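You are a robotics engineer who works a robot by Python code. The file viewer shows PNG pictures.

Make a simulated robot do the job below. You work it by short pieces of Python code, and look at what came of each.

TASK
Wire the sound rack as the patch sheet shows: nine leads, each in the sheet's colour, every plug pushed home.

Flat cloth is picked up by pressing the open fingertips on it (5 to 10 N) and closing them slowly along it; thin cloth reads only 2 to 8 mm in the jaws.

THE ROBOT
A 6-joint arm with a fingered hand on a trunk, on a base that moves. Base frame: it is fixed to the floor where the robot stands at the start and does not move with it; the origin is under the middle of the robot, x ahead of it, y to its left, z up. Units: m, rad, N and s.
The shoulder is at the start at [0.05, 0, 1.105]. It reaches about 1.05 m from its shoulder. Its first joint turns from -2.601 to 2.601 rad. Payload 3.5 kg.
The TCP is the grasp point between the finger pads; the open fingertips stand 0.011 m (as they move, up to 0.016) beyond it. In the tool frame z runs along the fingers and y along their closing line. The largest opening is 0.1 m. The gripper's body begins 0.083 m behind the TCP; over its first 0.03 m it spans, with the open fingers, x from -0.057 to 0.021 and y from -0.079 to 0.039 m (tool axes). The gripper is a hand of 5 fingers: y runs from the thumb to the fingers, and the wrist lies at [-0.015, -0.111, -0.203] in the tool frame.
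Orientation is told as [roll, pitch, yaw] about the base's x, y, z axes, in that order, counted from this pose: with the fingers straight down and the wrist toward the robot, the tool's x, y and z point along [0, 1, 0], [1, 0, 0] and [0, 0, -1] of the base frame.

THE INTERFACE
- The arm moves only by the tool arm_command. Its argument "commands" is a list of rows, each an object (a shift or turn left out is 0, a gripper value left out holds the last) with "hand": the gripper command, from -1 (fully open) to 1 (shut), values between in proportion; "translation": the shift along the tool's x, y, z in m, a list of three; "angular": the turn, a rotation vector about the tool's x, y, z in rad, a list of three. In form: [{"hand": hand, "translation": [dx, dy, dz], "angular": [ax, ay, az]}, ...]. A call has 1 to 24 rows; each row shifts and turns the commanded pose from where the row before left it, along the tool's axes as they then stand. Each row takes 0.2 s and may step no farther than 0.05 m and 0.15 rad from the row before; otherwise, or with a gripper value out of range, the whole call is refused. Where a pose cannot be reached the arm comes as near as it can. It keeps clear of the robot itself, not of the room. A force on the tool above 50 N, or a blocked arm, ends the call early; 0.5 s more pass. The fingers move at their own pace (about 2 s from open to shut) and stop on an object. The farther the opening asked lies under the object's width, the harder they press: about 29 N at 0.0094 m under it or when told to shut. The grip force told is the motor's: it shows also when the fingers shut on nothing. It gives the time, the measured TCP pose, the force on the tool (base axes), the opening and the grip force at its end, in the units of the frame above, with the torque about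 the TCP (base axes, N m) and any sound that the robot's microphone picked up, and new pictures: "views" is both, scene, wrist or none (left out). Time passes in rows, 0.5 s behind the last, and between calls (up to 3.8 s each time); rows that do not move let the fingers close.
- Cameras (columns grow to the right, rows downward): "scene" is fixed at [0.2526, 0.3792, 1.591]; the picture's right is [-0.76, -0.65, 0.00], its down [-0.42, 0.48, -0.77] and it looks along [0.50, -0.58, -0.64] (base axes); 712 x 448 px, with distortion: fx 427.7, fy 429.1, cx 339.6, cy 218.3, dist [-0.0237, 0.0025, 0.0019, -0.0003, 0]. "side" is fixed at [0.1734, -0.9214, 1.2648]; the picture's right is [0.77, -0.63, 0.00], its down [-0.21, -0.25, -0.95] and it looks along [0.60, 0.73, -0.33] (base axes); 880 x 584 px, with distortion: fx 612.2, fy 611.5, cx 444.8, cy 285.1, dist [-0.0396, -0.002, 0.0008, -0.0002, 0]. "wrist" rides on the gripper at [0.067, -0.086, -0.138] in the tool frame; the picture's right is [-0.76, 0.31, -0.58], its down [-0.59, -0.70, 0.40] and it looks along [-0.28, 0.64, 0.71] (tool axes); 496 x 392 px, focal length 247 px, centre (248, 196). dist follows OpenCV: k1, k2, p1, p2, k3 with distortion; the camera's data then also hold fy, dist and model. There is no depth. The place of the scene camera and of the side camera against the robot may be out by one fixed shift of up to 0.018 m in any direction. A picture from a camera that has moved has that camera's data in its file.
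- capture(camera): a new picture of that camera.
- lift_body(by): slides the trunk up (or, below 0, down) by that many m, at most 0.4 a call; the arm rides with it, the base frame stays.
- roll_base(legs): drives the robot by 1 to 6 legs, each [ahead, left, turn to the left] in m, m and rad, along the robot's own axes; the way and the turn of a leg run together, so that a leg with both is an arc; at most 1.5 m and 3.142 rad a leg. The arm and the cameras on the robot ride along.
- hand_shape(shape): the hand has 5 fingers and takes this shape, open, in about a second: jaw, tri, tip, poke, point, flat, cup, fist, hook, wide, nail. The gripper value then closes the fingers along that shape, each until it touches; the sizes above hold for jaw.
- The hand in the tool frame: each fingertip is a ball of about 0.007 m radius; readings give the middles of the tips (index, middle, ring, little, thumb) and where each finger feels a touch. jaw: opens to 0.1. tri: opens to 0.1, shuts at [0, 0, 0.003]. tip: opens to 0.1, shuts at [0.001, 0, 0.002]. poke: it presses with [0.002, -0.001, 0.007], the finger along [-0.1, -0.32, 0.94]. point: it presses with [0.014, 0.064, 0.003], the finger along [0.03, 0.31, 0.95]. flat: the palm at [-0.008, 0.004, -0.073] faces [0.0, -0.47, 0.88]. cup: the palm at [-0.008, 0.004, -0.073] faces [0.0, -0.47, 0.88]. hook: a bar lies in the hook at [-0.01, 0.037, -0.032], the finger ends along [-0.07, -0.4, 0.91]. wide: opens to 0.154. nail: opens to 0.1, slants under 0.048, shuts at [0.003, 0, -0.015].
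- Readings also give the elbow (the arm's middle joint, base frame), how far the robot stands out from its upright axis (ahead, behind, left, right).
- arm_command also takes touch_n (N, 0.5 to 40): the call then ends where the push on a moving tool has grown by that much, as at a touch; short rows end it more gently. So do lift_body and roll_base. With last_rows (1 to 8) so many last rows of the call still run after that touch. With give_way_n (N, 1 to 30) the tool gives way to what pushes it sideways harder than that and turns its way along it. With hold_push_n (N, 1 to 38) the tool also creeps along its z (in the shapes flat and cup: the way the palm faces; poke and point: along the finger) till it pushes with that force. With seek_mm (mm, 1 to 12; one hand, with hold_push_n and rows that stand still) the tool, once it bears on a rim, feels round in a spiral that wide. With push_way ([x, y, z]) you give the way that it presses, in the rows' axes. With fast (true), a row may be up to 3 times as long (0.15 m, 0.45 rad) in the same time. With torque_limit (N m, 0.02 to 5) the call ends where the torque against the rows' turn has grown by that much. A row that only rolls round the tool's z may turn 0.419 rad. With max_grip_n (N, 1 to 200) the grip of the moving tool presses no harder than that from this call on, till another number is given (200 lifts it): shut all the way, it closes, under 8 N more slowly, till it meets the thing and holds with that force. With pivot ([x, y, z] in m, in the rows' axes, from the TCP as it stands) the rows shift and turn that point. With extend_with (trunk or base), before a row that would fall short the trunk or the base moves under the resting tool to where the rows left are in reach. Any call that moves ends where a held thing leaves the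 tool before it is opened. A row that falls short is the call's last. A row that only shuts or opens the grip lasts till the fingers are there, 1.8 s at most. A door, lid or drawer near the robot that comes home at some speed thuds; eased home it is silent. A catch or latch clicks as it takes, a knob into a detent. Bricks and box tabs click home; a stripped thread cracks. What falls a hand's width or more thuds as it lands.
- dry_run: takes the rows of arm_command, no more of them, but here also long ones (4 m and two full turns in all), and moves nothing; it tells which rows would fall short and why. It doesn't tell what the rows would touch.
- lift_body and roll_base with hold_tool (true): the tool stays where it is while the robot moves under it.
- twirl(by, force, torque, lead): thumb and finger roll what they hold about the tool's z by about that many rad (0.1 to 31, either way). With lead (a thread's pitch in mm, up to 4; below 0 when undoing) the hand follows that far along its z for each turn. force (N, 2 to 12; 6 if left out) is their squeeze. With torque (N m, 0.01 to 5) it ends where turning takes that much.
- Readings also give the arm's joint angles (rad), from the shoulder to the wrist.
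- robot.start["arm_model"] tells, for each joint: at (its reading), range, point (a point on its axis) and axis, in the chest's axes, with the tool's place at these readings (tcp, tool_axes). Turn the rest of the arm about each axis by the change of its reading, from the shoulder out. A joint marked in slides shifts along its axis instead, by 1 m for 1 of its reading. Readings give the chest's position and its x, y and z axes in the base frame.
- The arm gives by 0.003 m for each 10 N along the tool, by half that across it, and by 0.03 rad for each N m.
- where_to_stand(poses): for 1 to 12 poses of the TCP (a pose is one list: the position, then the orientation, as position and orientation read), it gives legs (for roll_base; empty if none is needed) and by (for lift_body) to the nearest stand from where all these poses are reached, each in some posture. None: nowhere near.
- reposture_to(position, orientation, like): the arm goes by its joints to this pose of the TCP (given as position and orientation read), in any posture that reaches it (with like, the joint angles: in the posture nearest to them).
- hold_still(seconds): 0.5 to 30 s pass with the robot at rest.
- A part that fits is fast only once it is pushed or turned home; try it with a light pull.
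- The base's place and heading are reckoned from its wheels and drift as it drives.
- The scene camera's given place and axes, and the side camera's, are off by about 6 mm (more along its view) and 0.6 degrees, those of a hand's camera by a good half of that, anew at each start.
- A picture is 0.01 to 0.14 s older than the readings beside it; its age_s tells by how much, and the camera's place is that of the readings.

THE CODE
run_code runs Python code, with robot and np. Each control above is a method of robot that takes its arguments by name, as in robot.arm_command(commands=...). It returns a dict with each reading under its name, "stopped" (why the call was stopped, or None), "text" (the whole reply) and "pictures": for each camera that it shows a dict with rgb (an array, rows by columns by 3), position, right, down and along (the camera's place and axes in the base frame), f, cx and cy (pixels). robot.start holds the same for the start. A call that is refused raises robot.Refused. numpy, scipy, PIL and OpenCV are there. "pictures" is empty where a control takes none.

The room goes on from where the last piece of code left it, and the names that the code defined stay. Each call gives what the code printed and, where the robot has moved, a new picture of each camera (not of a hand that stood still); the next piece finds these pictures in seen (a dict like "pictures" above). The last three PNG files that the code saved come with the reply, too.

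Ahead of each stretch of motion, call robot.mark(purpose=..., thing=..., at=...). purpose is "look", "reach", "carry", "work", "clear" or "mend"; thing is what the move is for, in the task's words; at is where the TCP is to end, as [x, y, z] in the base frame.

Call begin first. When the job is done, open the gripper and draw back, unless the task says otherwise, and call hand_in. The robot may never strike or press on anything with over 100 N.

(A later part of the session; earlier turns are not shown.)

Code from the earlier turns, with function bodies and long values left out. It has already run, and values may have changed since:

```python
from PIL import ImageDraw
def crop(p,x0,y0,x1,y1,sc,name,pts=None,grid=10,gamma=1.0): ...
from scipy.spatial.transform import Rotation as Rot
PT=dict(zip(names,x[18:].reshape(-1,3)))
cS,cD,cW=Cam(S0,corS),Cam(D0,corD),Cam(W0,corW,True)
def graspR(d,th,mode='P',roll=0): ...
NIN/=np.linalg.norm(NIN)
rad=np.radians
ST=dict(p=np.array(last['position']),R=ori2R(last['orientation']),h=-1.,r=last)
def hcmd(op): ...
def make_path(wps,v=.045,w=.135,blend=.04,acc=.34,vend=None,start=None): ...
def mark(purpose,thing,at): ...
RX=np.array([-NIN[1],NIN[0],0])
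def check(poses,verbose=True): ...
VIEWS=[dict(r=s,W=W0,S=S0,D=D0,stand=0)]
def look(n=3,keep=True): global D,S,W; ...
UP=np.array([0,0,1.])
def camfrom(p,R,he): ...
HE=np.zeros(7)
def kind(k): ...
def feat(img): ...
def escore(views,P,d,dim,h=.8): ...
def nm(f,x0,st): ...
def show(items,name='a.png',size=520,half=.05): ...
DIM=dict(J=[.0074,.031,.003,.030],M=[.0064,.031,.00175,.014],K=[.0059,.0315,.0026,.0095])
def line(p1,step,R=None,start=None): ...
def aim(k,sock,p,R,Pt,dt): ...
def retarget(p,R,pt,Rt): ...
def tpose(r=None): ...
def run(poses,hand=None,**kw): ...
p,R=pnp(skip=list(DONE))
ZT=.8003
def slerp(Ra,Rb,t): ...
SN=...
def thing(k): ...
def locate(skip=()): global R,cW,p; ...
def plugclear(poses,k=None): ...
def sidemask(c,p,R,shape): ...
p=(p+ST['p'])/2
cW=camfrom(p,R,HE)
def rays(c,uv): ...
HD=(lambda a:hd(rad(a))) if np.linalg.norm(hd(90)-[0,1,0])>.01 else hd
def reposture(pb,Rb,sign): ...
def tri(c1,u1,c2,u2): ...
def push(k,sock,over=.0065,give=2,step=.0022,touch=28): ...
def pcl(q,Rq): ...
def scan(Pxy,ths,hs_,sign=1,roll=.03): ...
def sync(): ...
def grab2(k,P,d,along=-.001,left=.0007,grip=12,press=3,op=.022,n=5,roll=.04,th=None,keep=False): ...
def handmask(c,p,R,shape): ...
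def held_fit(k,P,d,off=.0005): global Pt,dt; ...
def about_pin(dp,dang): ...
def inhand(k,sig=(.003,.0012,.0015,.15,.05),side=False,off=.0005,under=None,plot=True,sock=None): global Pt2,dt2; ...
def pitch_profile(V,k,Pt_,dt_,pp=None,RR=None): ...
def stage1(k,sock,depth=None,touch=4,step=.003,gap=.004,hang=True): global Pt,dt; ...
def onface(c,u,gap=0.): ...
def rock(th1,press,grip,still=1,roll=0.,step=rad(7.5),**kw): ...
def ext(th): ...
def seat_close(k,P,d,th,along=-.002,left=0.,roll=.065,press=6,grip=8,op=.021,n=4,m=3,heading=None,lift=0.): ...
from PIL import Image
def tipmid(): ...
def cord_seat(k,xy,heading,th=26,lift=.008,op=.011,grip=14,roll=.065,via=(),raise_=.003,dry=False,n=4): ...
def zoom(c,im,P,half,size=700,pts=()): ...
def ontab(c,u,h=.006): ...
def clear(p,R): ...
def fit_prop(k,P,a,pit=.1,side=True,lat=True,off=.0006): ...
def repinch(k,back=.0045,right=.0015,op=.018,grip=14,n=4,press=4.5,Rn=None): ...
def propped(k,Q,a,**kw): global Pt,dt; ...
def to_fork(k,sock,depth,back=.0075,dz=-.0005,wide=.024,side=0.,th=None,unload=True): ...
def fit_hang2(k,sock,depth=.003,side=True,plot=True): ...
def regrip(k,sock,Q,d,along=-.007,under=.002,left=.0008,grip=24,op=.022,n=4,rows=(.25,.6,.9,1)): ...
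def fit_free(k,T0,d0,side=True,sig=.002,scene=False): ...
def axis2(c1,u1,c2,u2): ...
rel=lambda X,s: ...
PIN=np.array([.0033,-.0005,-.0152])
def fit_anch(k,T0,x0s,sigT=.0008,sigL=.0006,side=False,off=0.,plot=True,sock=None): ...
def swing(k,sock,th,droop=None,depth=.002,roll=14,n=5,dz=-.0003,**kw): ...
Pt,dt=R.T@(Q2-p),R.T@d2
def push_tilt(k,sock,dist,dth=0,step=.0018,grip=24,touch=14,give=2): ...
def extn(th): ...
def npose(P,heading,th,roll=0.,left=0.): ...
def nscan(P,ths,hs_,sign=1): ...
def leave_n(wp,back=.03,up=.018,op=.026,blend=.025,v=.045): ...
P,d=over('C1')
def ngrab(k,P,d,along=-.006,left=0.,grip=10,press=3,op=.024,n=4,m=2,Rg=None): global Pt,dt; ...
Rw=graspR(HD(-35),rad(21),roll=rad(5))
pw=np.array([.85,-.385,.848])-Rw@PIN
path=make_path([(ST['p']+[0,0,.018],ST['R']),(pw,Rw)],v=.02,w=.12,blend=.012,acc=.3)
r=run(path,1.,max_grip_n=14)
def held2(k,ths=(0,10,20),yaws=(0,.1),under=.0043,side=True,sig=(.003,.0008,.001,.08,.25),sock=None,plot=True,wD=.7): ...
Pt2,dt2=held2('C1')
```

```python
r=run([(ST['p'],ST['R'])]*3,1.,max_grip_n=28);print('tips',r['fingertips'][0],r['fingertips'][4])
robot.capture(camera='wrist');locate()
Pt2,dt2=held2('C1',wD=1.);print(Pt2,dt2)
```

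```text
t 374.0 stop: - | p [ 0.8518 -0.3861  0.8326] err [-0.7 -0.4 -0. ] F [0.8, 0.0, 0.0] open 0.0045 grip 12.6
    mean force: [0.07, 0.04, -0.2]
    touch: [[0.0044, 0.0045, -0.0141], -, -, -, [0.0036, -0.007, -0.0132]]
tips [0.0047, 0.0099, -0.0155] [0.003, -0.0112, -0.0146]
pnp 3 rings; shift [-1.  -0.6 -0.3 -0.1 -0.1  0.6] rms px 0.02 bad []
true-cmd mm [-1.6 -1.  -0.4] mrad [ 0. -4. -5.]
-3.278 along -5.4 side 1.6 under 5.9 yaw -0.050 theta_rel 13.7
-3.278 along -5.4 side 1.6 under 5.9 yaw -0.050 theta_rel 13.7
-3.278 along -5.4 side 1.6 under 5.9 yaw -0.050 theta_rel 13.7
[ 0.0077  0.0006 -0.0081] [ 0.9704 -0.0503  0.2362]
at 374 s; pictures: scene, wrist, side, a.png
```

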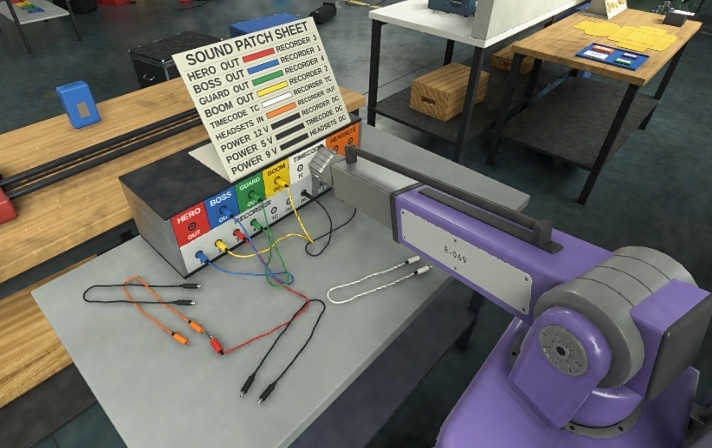

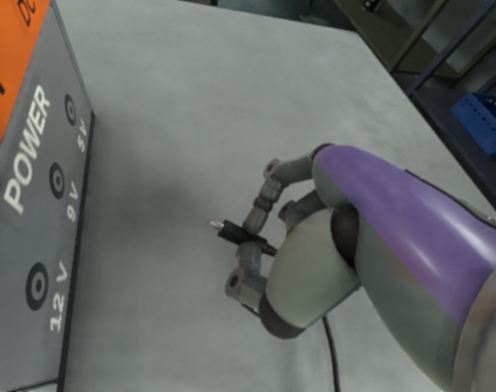

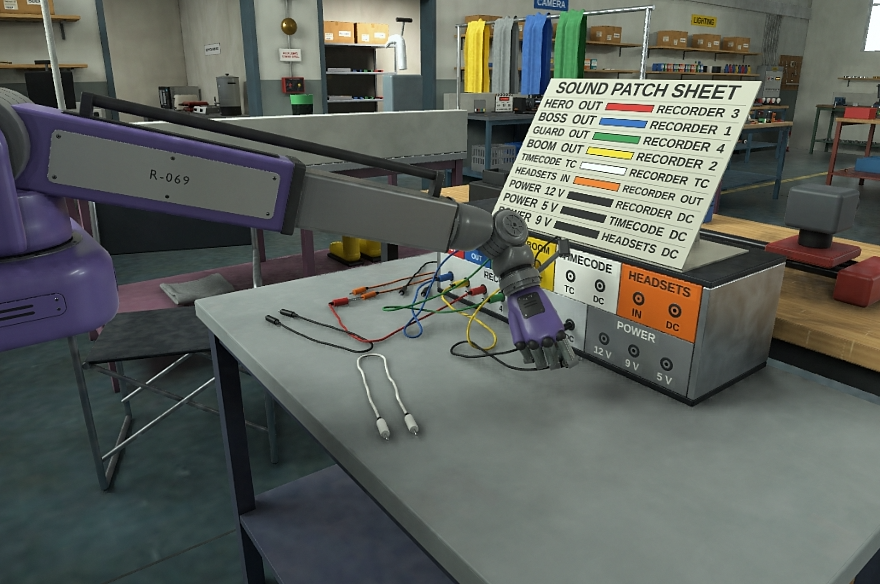

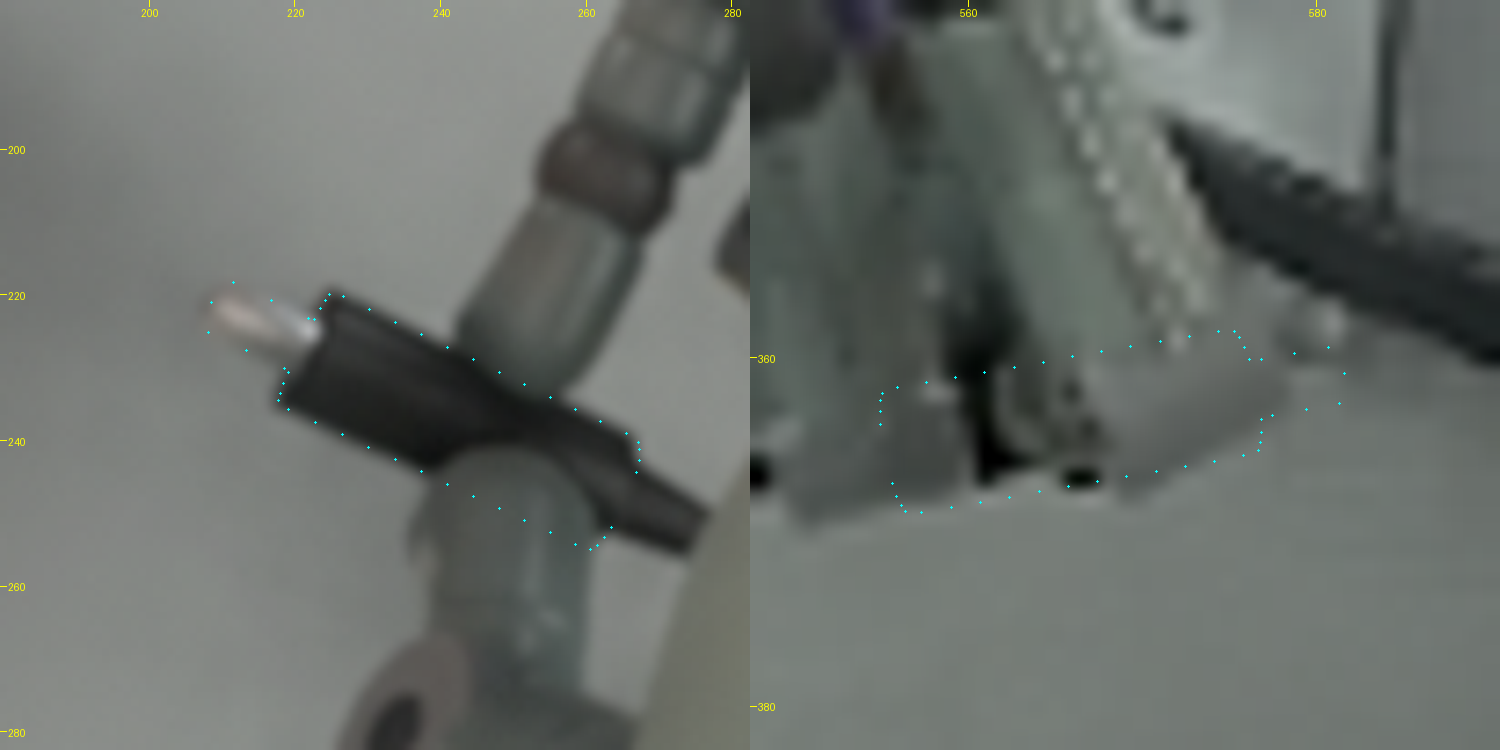

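```python
Image.fromarray(np.hstack([np.array(crop(W['rgb'],195,150,315,270,6,None,grid=10,gamma=.7)),np.array(crop(D['rgb'],550,340,590,380,18,None,grid=5,gamma=.7))])).save('a.png')
for ws,ds in (((207,221.5),(581.3,357.8)),):
    T,e=tri(cW,ws,cD,ds);print(R.T@(T-p),e)
print(ST['r']['fingertips'],ST['r']['touch'])
```

```text
[ 0.0339 -0.0036 -0.0056] 0.000358706691171728
[[0.0047, 0.0099, -0.0155], [-0.0078, -0.015, -0.0482], [-0.0237, -0.0189, -0.0546], [-0.0324, -0.0178, -0.0626], [0.003, -0.0112, -0.0146]] [[0.0044, 0.0045, -0.0141], None, None, None, [0.0036, -0.007, -0.0132]]
at 374 s; pictures: a.png
```

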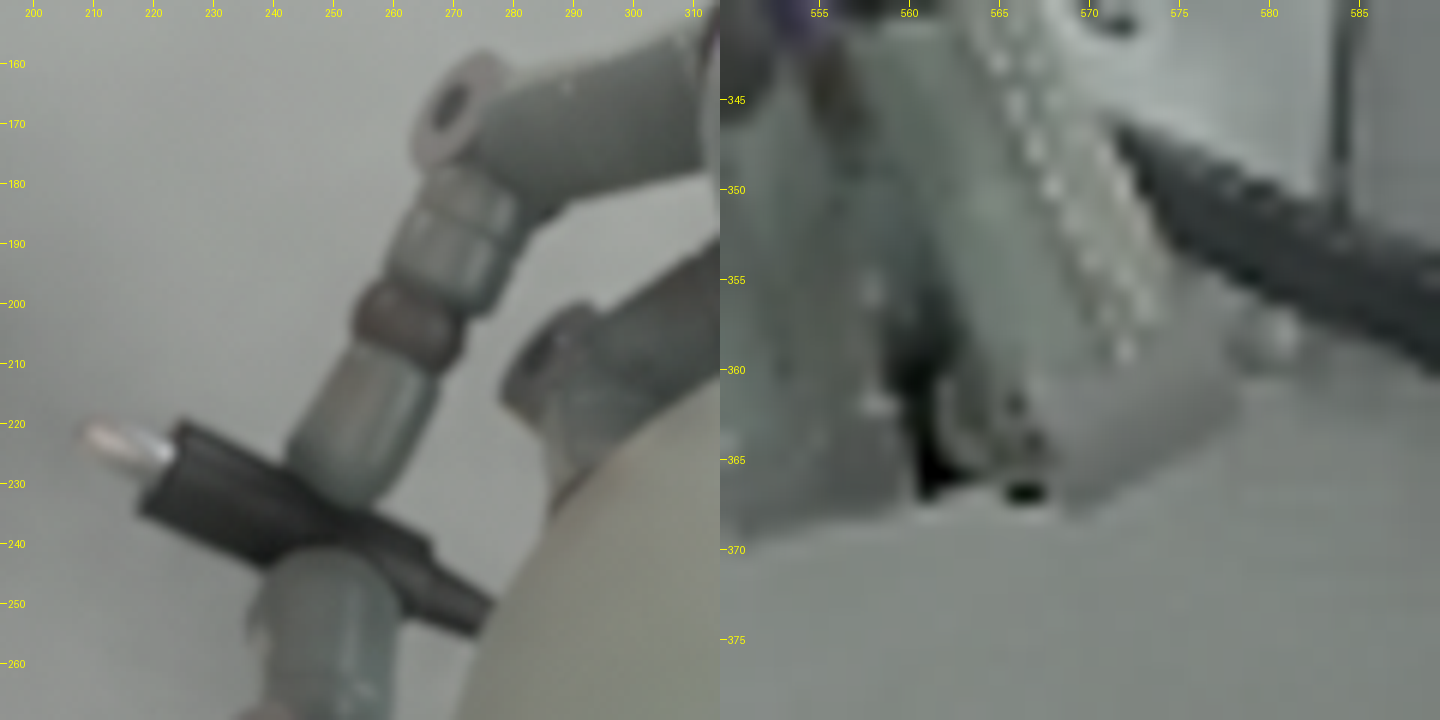

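```python
def set_tip(k,Tt,G):
    global Pt,dt
    dm=DIM[kind(k)];dt=(Tt-G)/np.linalg.norm(Tt-G);Pt=Tt-dt*(dm[1]/2+dm[3]);print('plug',Pt,dt,'theta_rel %.1f'%np.degrees(np.arcsin(dt[2])))
def tip_t(k): dm=DIM[kind(k)];return Pt+dt*(dm[1]/2+dm[3])
def entryR(th,roll,yaw=0.): return Rot.from_rotvec([0,0,rad(yaw)]).as_matrix()@graspR(NIN,rad(th),roll=rad(roll))
def entry_path(k,sock,Re,gap=.016,via=(),front=.022,v=.03,w=.11):
    pe=PT[sock]-NIN*gap-Re@tip_t(k)
    path=make_path(list(via)+[(pe-NIN*front,Re),(pe,Re)],v=v,w=w,blend=.025,acc=.22);check(path);plugclear(path,k);return path
set_tip('C1',R.T@(T-p),np.array([.0035,-.0002,-.0100]))
W0=W;REF=dict(W=W,Pt=Pt.copy(),dt=dt.copy(),mid=tipmid())
sync();Re=entryR(22.5,14,-2);print('plug axis left/up',(Re@dt)@RX,(Re@dt)[2])
path=entry_path('C1','P12',Re)
mark('carry',thing('C1'),path[-1][0])
r=run(path,1.);print('tips',r['fingertips'][0],r['fingertips'][4])
robot.capture(camera='wrist');locate();aim('C1','P12',p,R,Pt,dt)
def cmpW(k,sock):
    a=np.array(crop(REF['W']['rgb'],190,195,280,270,8,None,grid=10,gamma=.7,pts=[cW.proj(p+R@tip_t(k))]));b=np.array(crop(W['rgb'],190,195,280,270,8,None,grid=10,gamma=.7,pts=[cW.proj(p+R@tip_t(k)),cW.proj(PT[sock])]))
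    u=cD.proj(p+R@tip_t(k));c=np.array(crop(D['rgb'],u[0]-22,u[1]-15,u[0]+8,u[1]+15,20,None,grid=5,gamma=.7,pts=[u]).resize((600,600)))
    Image.fromarray(np.hstack([a,b,c])).save('a.png')
cmpW('C1','P12')
```

```text
plug [ 0.0091 -0.0008 -0.0092] [ 0.9833 -0.1116  0.1436] theta_rel 8.3
plug axis left/up 0.015653065294933148 0.26340185259744775
10 rows; margin 0.099 (joint 4, row 8) max step [0.02 0.   0.   0.01 0.06 0.06 0.12] end [ 0.38  1.33  0.    0.22  2.76  0.92 -1.53] | table 0.041 (8, 11) rack 0.023 (9, 16)
gap to seated plugs 0.033, pin to rack 0.016
t 376.8 stop: - | p [ 0.9161 -0.3764  0.8329] err [ 0.2 -0.  -0.6] F [0.4, -0.8, 0.1] open 0.0026 grip 13.1
    touch: [[0.0047, 0.005, -0.0134], -, -, -, [0.0021, -0.0056, -0.0088]]
tips [0.0041, 0.0092, -0.0152] [0.0049, -0.0102, -0.0157]
pnp 4 rings; shift [-0.1 -0.3 -0.1 -2.   0.5  0.6] rms px 0.08 bad []
true-cmd mm [ 0.2 -0.3 -0.8] mrad [-1.  4.  3.]
tip: gap 15.7 left -0.2 up -0.9 mm; axis left 0.019 up 0.259
at 377 s; pictures: scene, wrist, side
```

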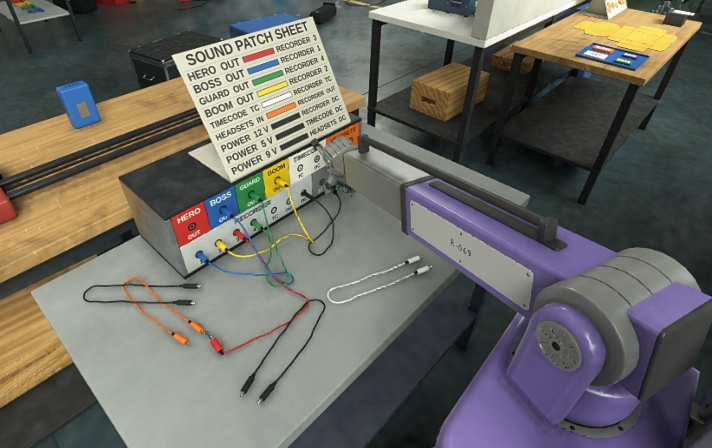

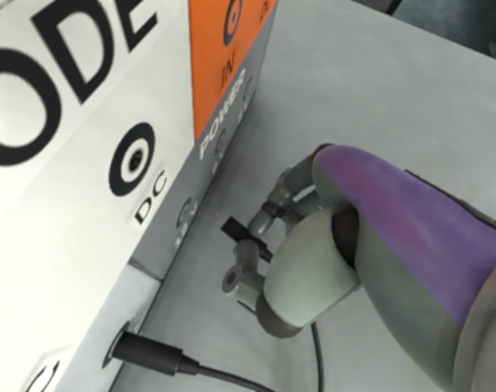

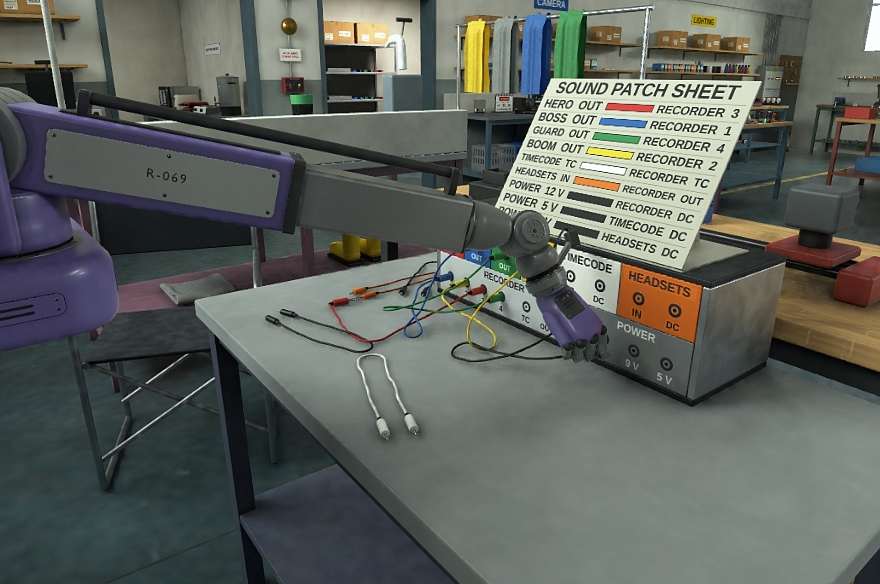

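```python
Pt2,dt2=held2('C1',ths=(-5,3,10),yaws=(0,.05),side=False,sig=(.003,.0006,.0008,.025,.4),sock='P12',under=.0046);print(Pt2,dt2)
a=np.array(crop(REF['W']['rgb'],190,190,290,275,8,None,grid=10,gamma=.7));b=np.array(crop(W['rgb'],190,190,290,275,8,None,grid=10,gamma=.7))
Image.fromarray(np.hstack([a,b])).save('b.png')
crop(D['rgb'],560,320,620,370,16,'c.png',grid=5,gamma=.7);
```

```text
-1.992 along -3.4 side 0.1 under 4.6 yaw 0.016 theta_rel -2.0
-1.992 along -3.4 side 0.1 under 4.6 yaw 0.016 theta_rel -2.0
-1.992 along -3.4 side 0.1 under 4.6 yaw 0.016 theta_rel -2.0
tip: gap 18.8 left -5.0 up 3.6 mm; axis left -0.144 up 0.395
[ 0.0081 -0.0004 -0.011 ] [ 0.9993  0.0156 -0.035 ]
at 377 s; pictures: a.png, b.png, c.png
```

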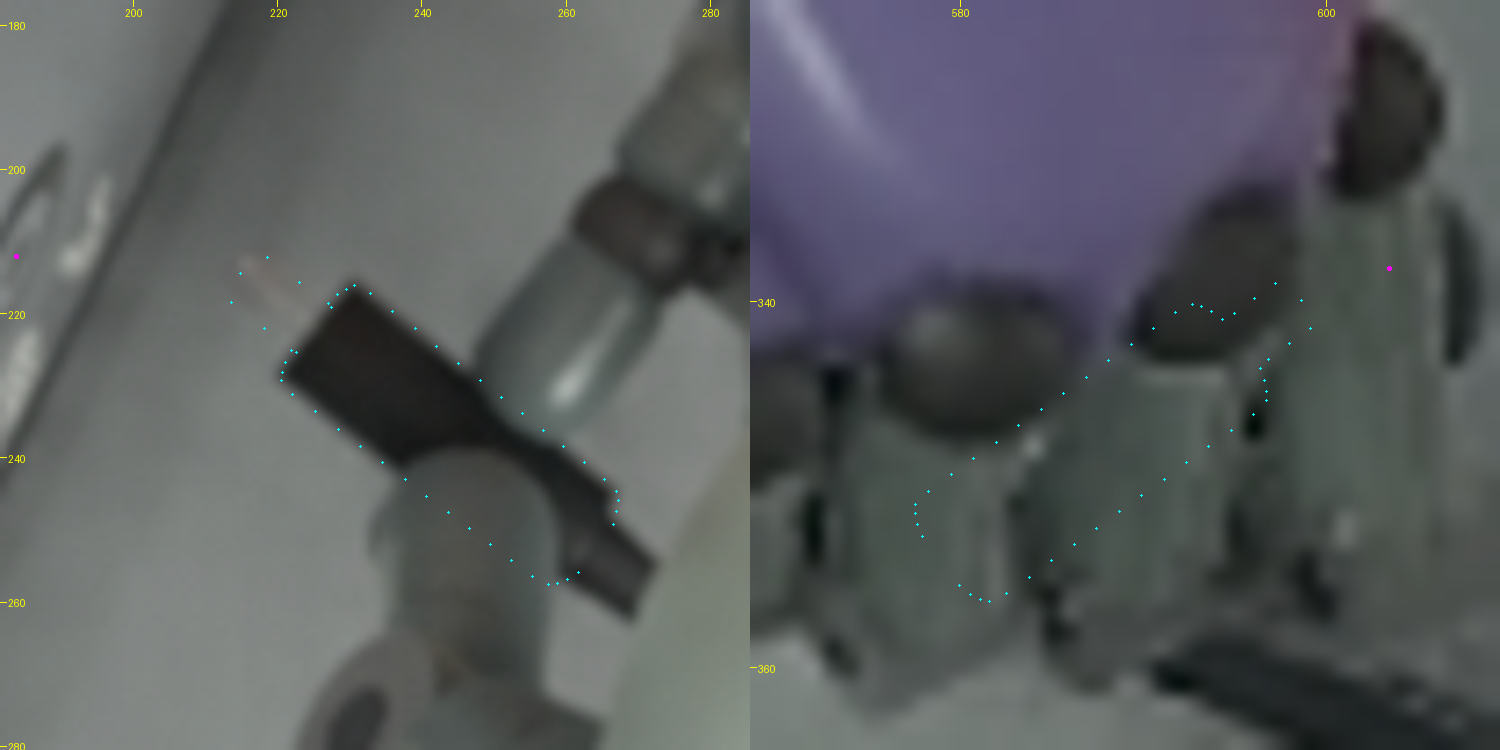

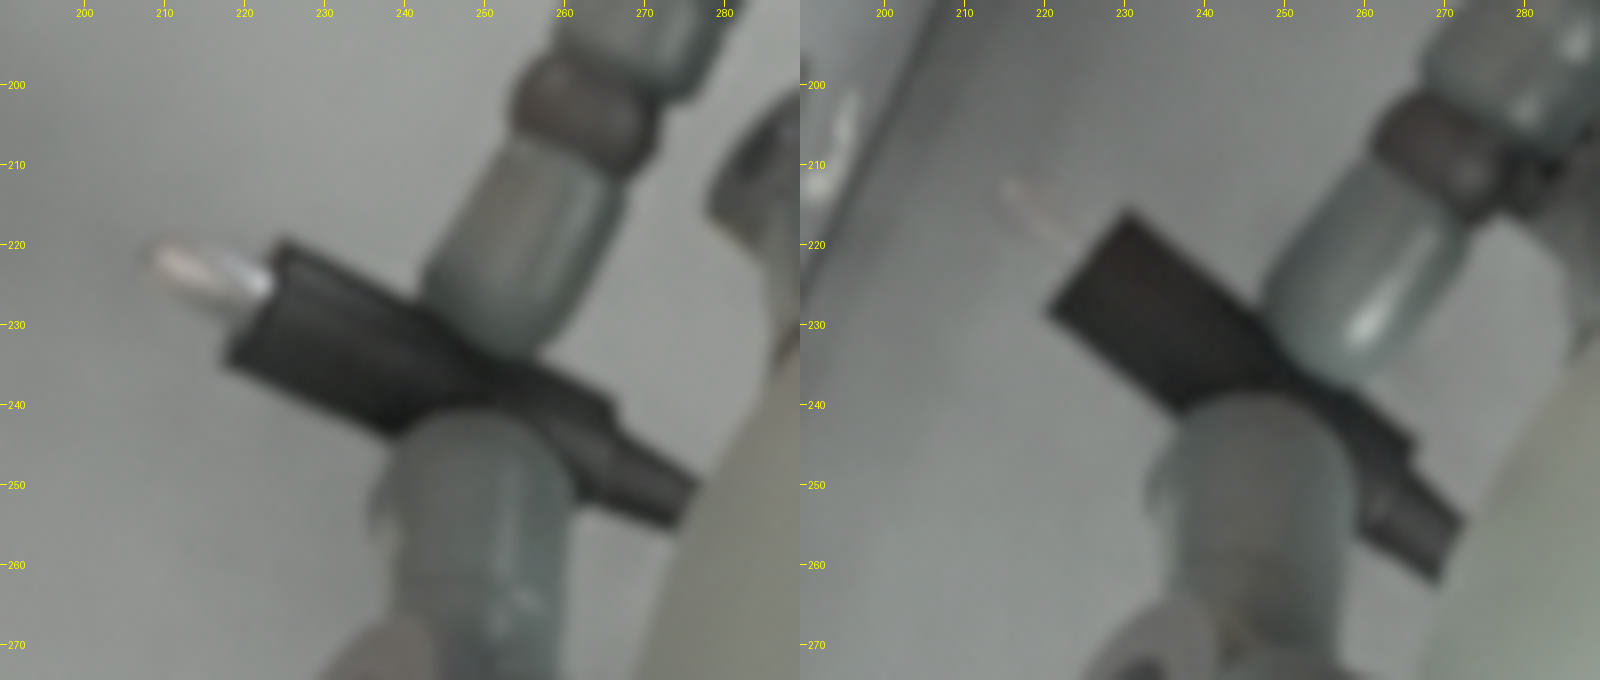

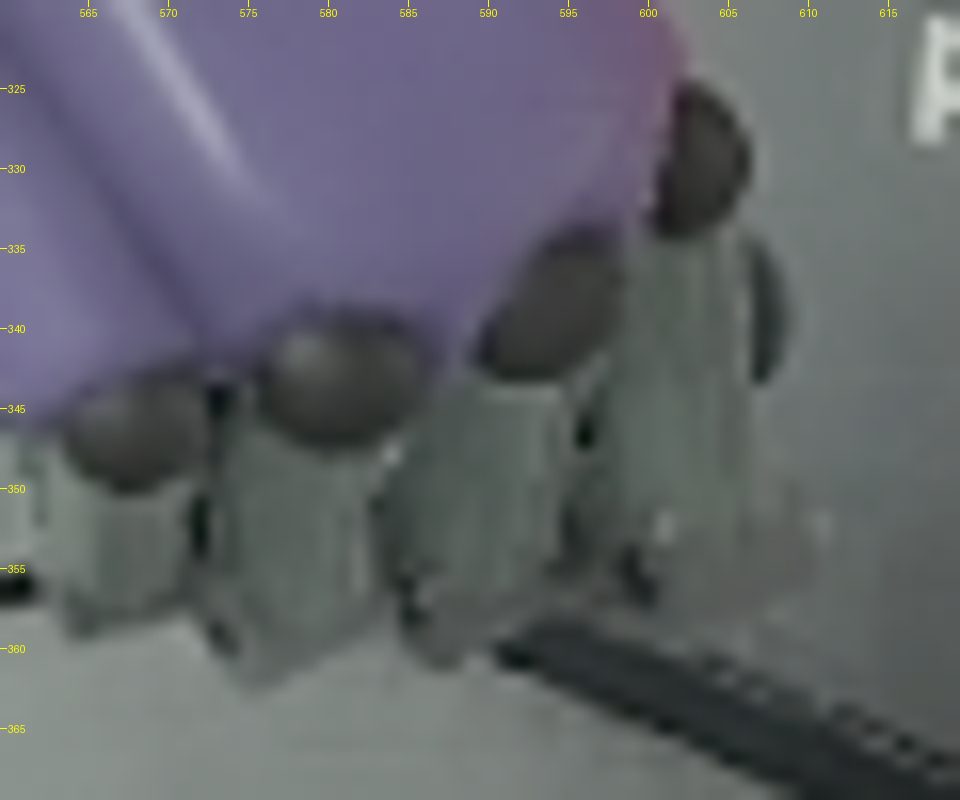

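```python
print([ (i,round(v['r']['time'],1)) for i,v in enumerate(VIEWS)][-14:])
cT=camfrom(np.zeros(3),np.eye(3),HE)
sel=[i for i,v in enumerate(VIEWS) if v['r']['time']>357]
T_=[]
for i in sel:
    v=VIEWS[i];im=crop(v['W']['rgb'],205,205,280,265,8,None,grid=10,gamma=.55);ImageDraw.Draw(im).text((60,440),'%d t=%.1f'%(i,v['r']['time']),fill=(255,255,255));T_.append(np.array(im))
while len(T_)%3: T_.append(np.zeros_like(T_[0]))
Image.fromarray(np.vstack([np.hstack(T_[i:i+3]) for i in range(0,len(T_),3)])).save('a.png')
```

```text
[(117, 351.4), (118, 351.4), (119, 355.7), (120, 358.0), (121, 359.5), (122, 360.9), (123, 362.6), (124, 363.8), (125, 367.6), (126, 369.8), (127, 371.0), (128, 373.2), (129, 374.0), (130, 376.8)]
at 377 s; pictures: a.png
```

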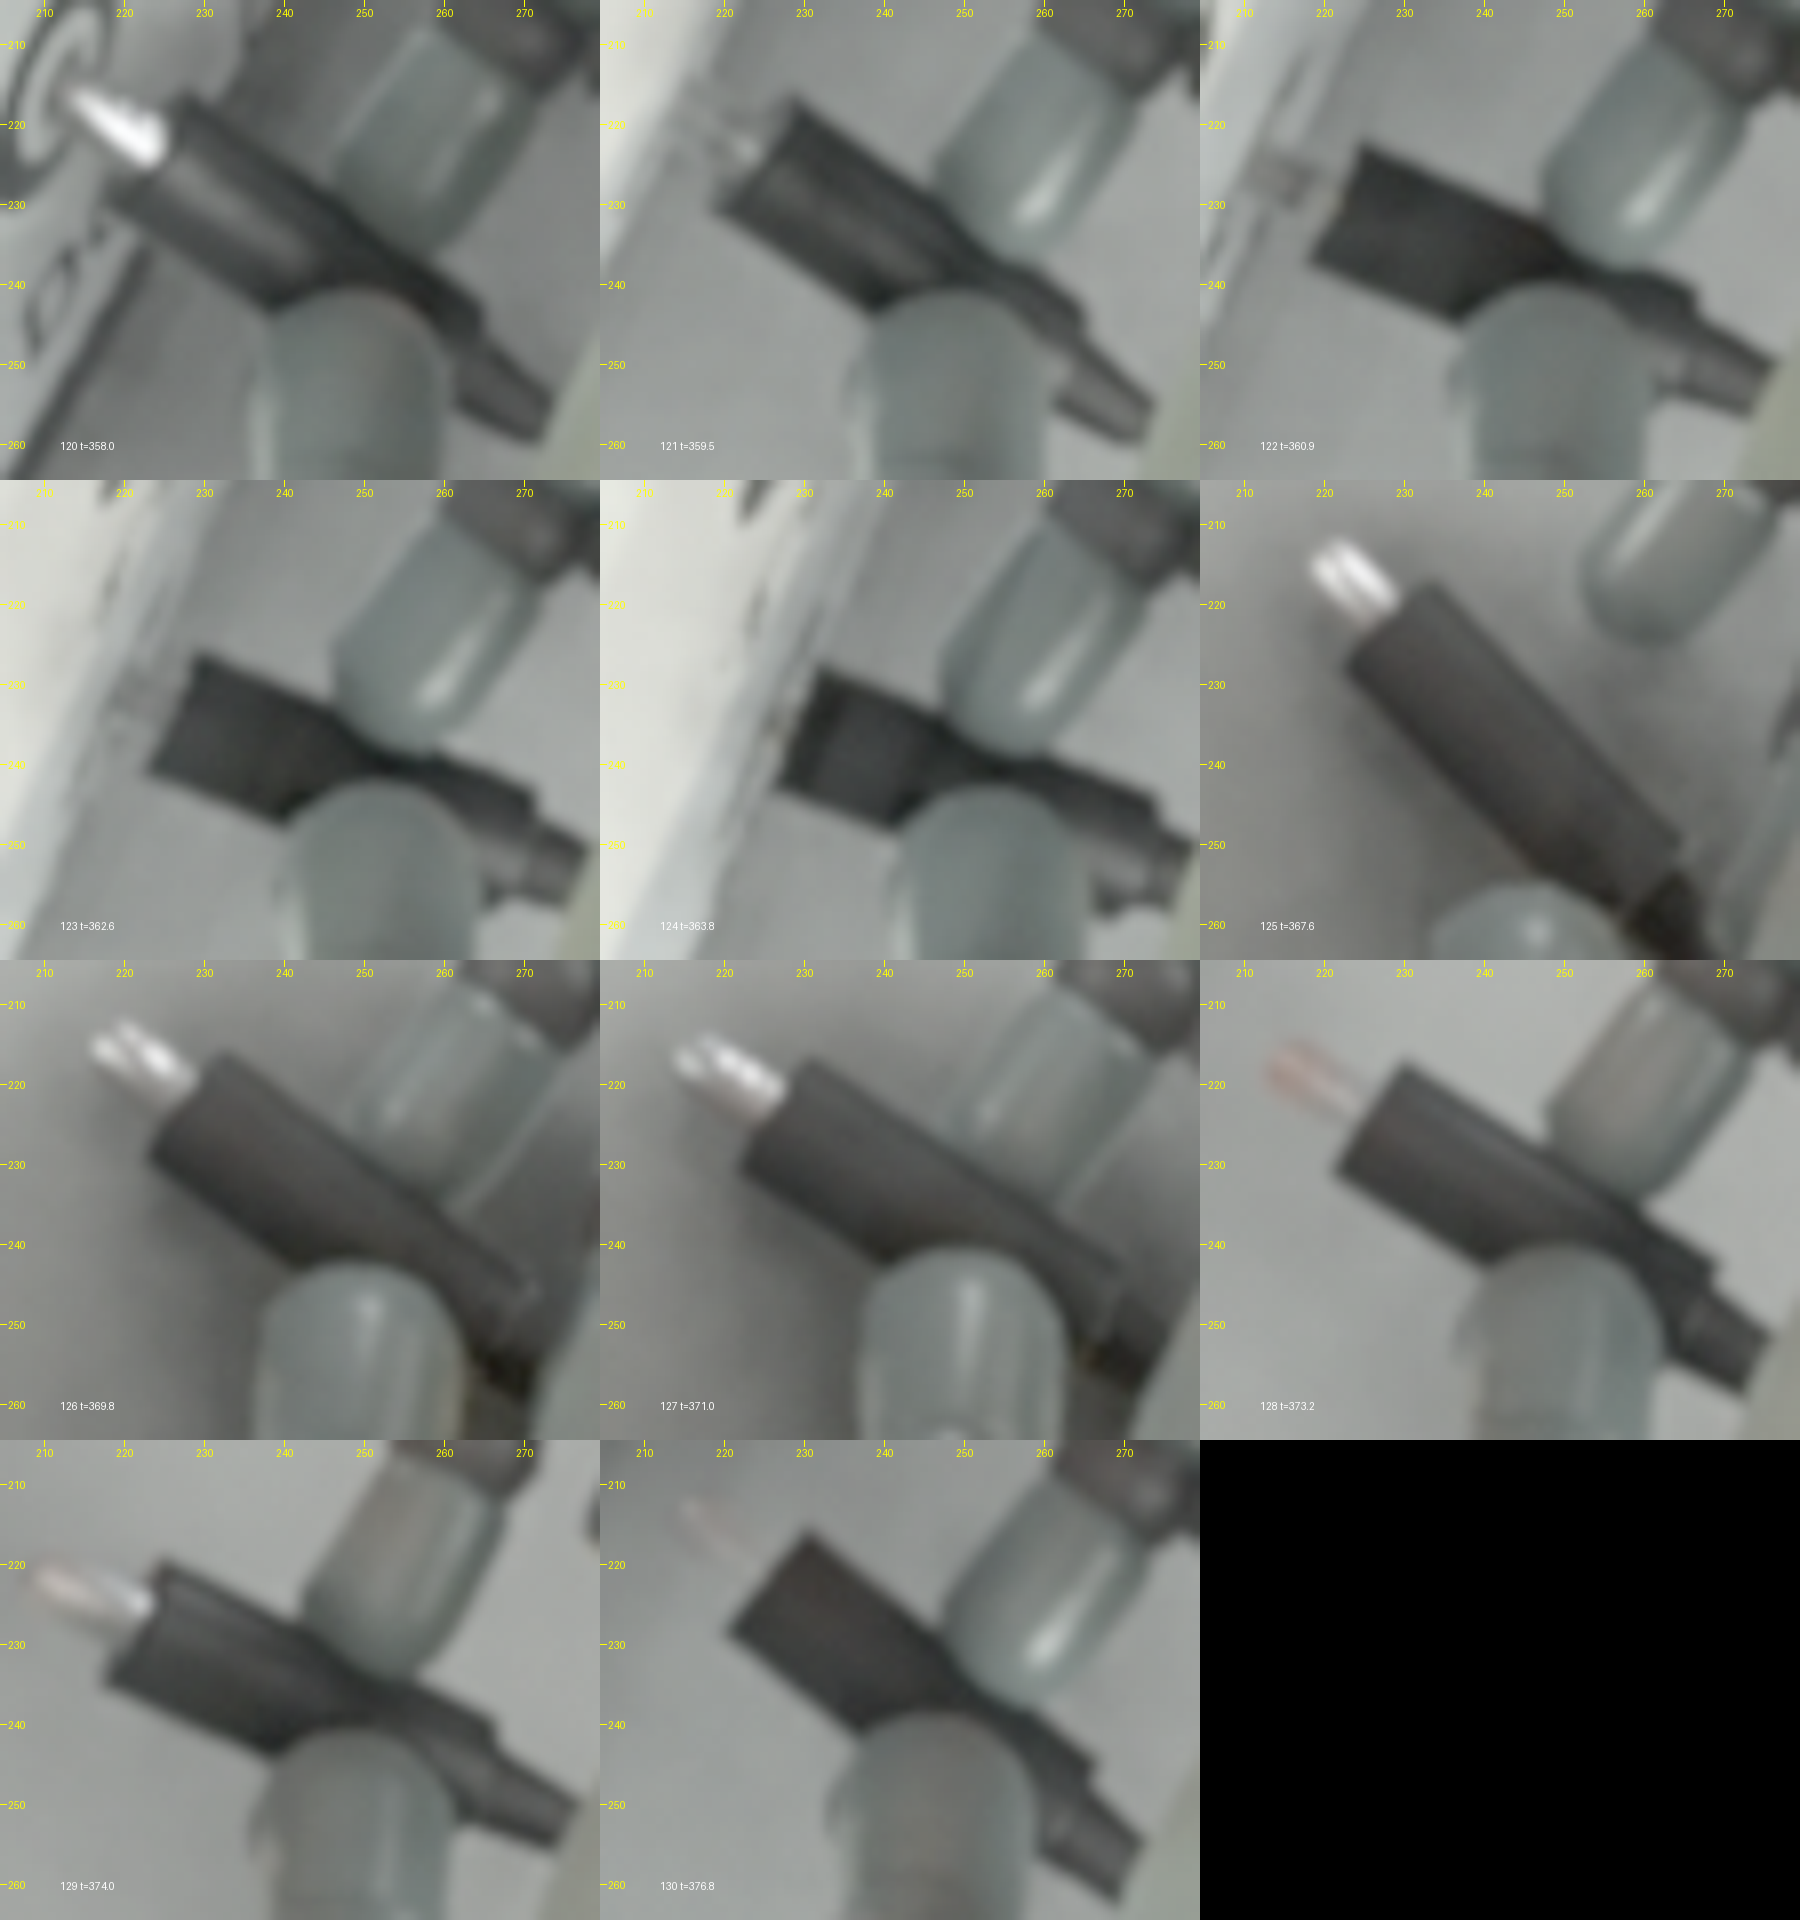

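```python
def trapfit(k,sock=None,yaw=.035,under=.0044,plot=True):
    global Pt,dt
    Pt,dt=held2(k,ths=(0,8),yaws=(yaw,),side=False,sig=(.004,.0005,.0006,.012,.6),sock=sock,under=under,plot=plot)
def enter(k,sock,Re,depth=.002,touch=3,gap=.0035,step=.002,dz=0.,dl=0.,grip=None):
    tgt=lambda g:retarget(p,R,PT[sock]-NIN*g+UP*dz+RX*dl-Re@tip_t(k),Re)
    p1,R1=tgt(gap);c0=ST['p']+ST['R']@tip_t(k);c1=p1+R1@tip_t(k)
    n=max(2,int(np.ceil(Rot.from_matrix(ST['R'].T@R1).magnitude()/.04)),int(np.ceil(np.linalg.norm(c1-c0)/.005)));path=[]
    for i in range(n):
        f=(i+1)/n;Rn=slerp(ST['R'],R1,min(1,f*1.3));e=c1-c0;al=NIN*(e@NIN);path.append((c0+al*f+(e-al)*min(1,f*1.3)-Rn@tip_t(k),Rn))
    path+=line(p1+NIN*(gap+depth+.001),step,start=(p1,R1));check(path);plugclear(path)
    print('lens at the end',rel(PT[sock]+NIN*depth+Re@(np.array([.067,-.086,-.138])-tip_t(k)),sock))
    mark('work',thing(k)+' into '+SN[sock],path[-1][0])
    kw=dict(max_grip_n=grip) if grip else {}
    off=p-tpose(ST['r'])[0]
    r=run(path,1.,touch_n=touch,**kw);print('tips',r['fingertips'][0],r['fingertips'][4],r['wrist_torque'])
    robot.capture(camera='wrist');locate(skip=[sock]);print('by the joints:',end=' ');aim(k,sock,tpose(r)[0]+off,R,Pt,dt);print('by the rings:',end=' ');aim(k,sock,p,R,Pt,dt)
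    trapfit(k,sock)
trapfit('C1','P12',plot=False)
Re=entryR(20,12,2);print((Re@dt)@RX,(Re@dt)[2])
enter('C1','P12',Re)
```

```text
-2.007 along -3.5 side -0.0 under 4.5 yaw 0.037 theta_rel -0.4
-2.007 along -3.5 side -0.0 under 4.5 yaw 0.037 theta_rel -0.4
tip: gap 18.6 left -5.4 up 2.9 mm; axis left -0.159 up 0.365
-0.07560063487067697 0.3338333103462288
8 rows; margin 0.104 (joint 4, row 0) max step [0.   0.   0.   0.   0.01 0.   0.02] end [ 0.37  1.34  0.    0.24  2.75  0.93 -1.6 ] | table 0.041 (0, 11) rack 0.002 (7, 16)
gap to seated plugs 0.026, pin to rack 9.000
lens at the end [ 11.7  57.  145.9]
t 378.9 stop: stopped in row 8: the force on the tool changed by as much as was asked; th | p [ 0.9332 -0.3726  0.8304] err [-3.1  2.1 -1.1] F [-1.5, -0.2, -0.1] open 0.0028 grip 16.9
    touch: [[0.0044, 0.0047, -0.0125], -, -, -, [0.0025, -0.0048, -0.0108]]
tips [0.0041, 0.0092, -0.0152] [0.0036, -0.0096, -0.0147] [-0.04, -0.02, 0.0]
pnp 1 rings; shift [-0.6 -1.5  0.6  0.2  0.2  0.1] rms px 0.01 bad []
true-cmd mm [-0.5  0.5 -0.5] mrad [-4. -2.  2.]
by the joints: tip: gap 0.6 left 2.0 up -0.3 mm; axis left -0.075 up 0.341
by the rings: tip: gap 1.1 left 0.8 up 0.4 mm; axis left -0.075 up 0.341
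-2.062 along -3.9 side 0.1 under 4.7 yaw 0.035 theta_rel 9.6
-2.062 along -3.9 side 0.1 under 4.7 yaw 0.035 theta_rel 9.6
tip: gap 0.6 left 1.7 up -5.4 mm; axis left -0.037 up 0.176
at 379 s; pictures: scene, wrist, side, a.png
```

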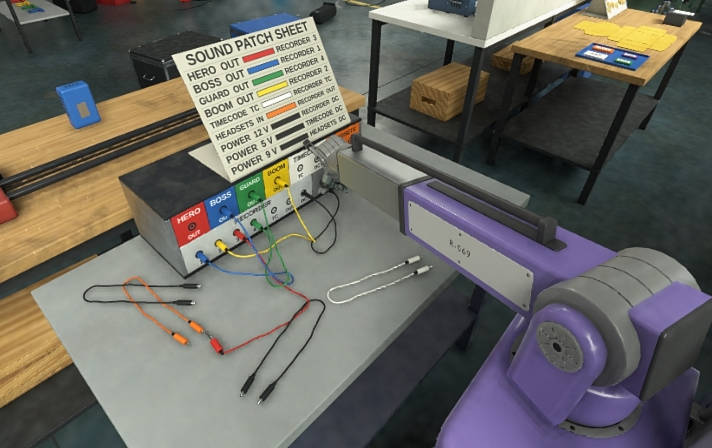

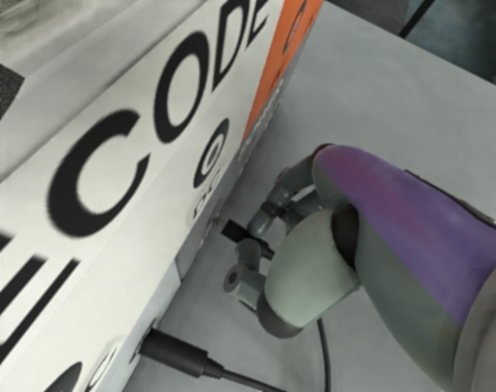

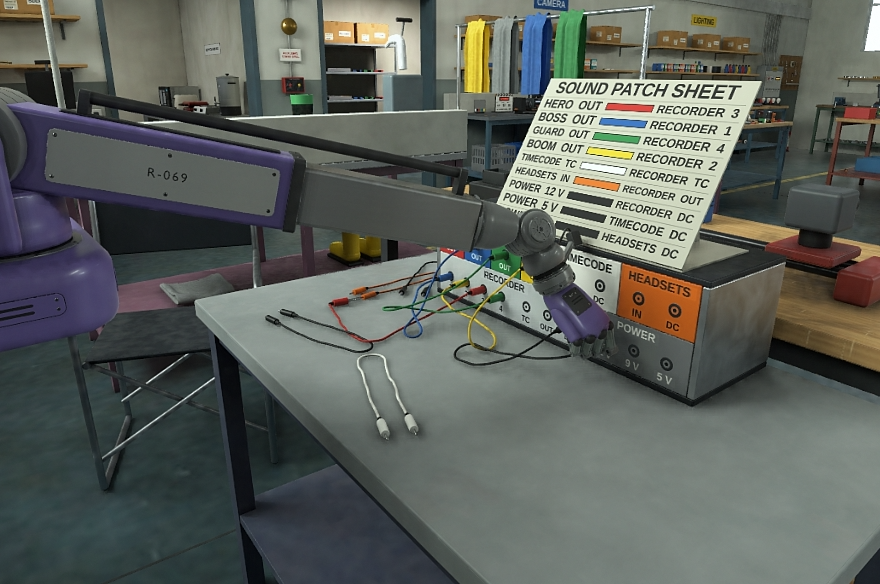

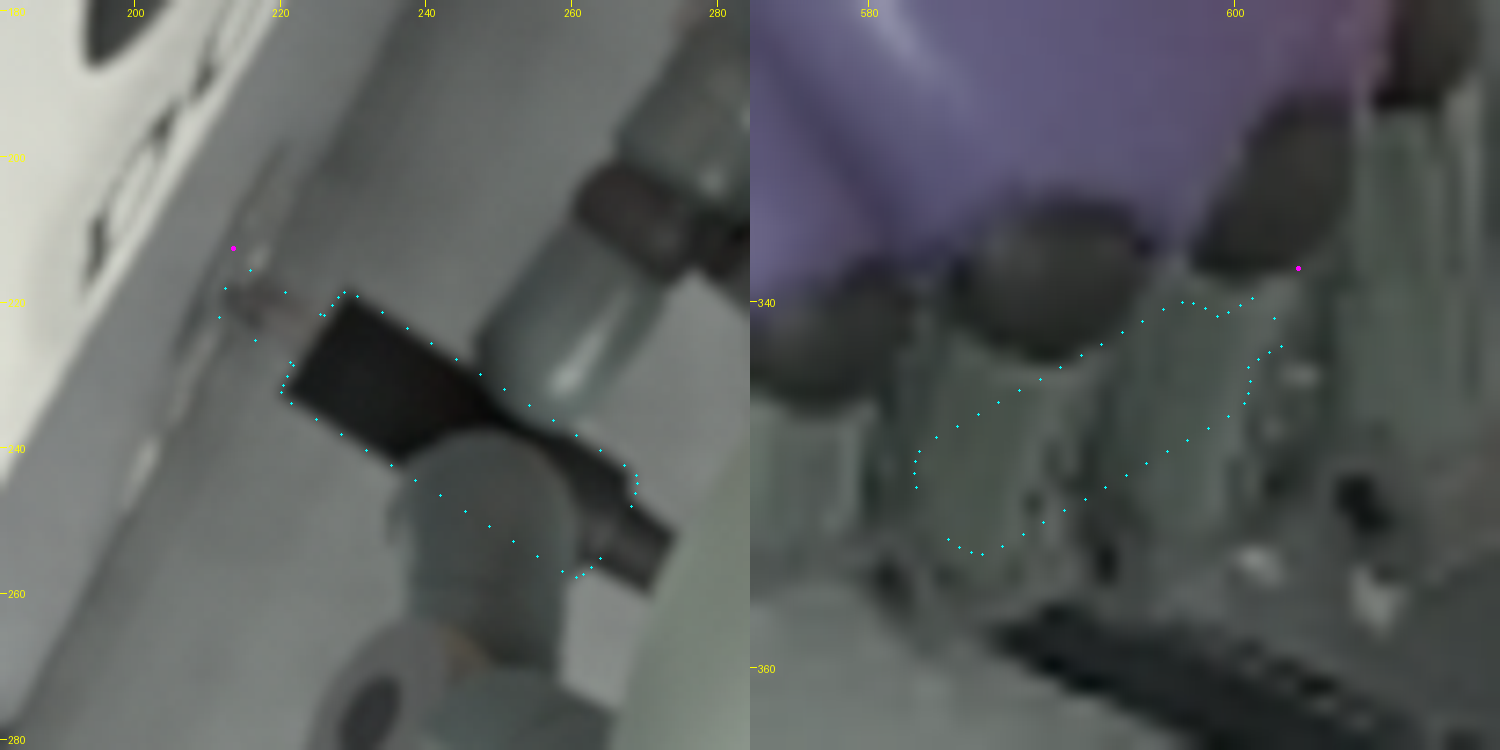

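```python
def trapfit(k,sock=None,th=8,sth=2.,yaw=.02,under=.0046,plot=True):
    global Pt,dt
    dt0=dt;al=(Pt-tipmid())@dt;dt=np.array([np.cos(rad(th)),0,np.sin(rad(th))]);Pt=tipmid()+dt*al
    Pt,dt=held2(k,ths=(th,),yaws=(yaw,yaw+.08),side=False,sig=(.004,.0005,.0006,.06,rad(sth)),sock=sock,under=under,plot=plot)
def nudge(k,sock,gap=.002,n=3,dz=0.,dl=0.,**kw):
    T=p+R@tip_t(k);e=PT[sock]-NIN*gap+UP*dz+RX*dl-T;al=NIN*(e@NIN);lat=e-al;p0=ST['p'].copy()
    path=[(p0+al*min(1,(i+1)/1.5)+lat*(i/(n-1)),ST['R']) for i in range(n)] if e@NIN<0 else [(p0+e*(i+1)/n,ST['R']) for i in range(n)]
    mark('work',thing(k)+' into '+SN[sock],path[-1][0]);off=p-tpose(ST['r'])[0]
    r=run(path,1.);print('tips',r['fingertips'][0],r['fingertips'][4])
    robot.capture(camera='wrist');locate(skip=[sock]);print('by the joints:',end=' ');aim(k,sock,tpose(r)[0]+off,R,Pt,dt);trapfit(k,sock,**kw)
trapfit('C1','P12',plot=False)
sync();nudge('C1','P12',gap=.0028)
```

```text
-2.066 along -3.8 side 0.1 under 4.8 yaw 0.020 theta_rel 8.4
-2.061 along -3.8 side -0.1 under 5.0 yaw 0.041 theta_rel 8.2
tip: gap 0.7 left 1.9 up -4.8 mm; axis left -0.028 up 0.200
t 380.3 stop: - | p [ 0.9319 -0.3763  0.8349] err [ 1.5 -0.4 -0.9] F [0.2, 0.6, 0.0] open 0.0029 grip 12.6
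    touch: [[0.0041, 0.0049, -0.0131], -, -, -, [0.0019, -0.0045, -0.0092]]
tips [0.0041, 0.0092, -0.0152] [0.0036, -0.0096, -0.0147]
pnp 1 rings; shift [-0.4 -0.5  0.2  0.1  0.1  0. ] rms px 0.00 bad []
true-cmd mm [ 1.2 -0.9 -0.7] mrad [ 1. -1.  2.]
by the joints: tip: gap 1.8 left -1.8 up -0.3 mm; axis left -0.026 up 0.201
-2.105 along -3.8 side 0.1 under 4.8 yaw 0.019 theta_rel 8.1
-2.101 along -3.8 side -0.1 under 4.9 yaw 0.033 theta_rel 8.2
tip: gap 1.6 left -0.8 up -0.5 mm; axis left -0.026 up 0.206
at 380 s; pictures: scene, wrist, side, a.png
```

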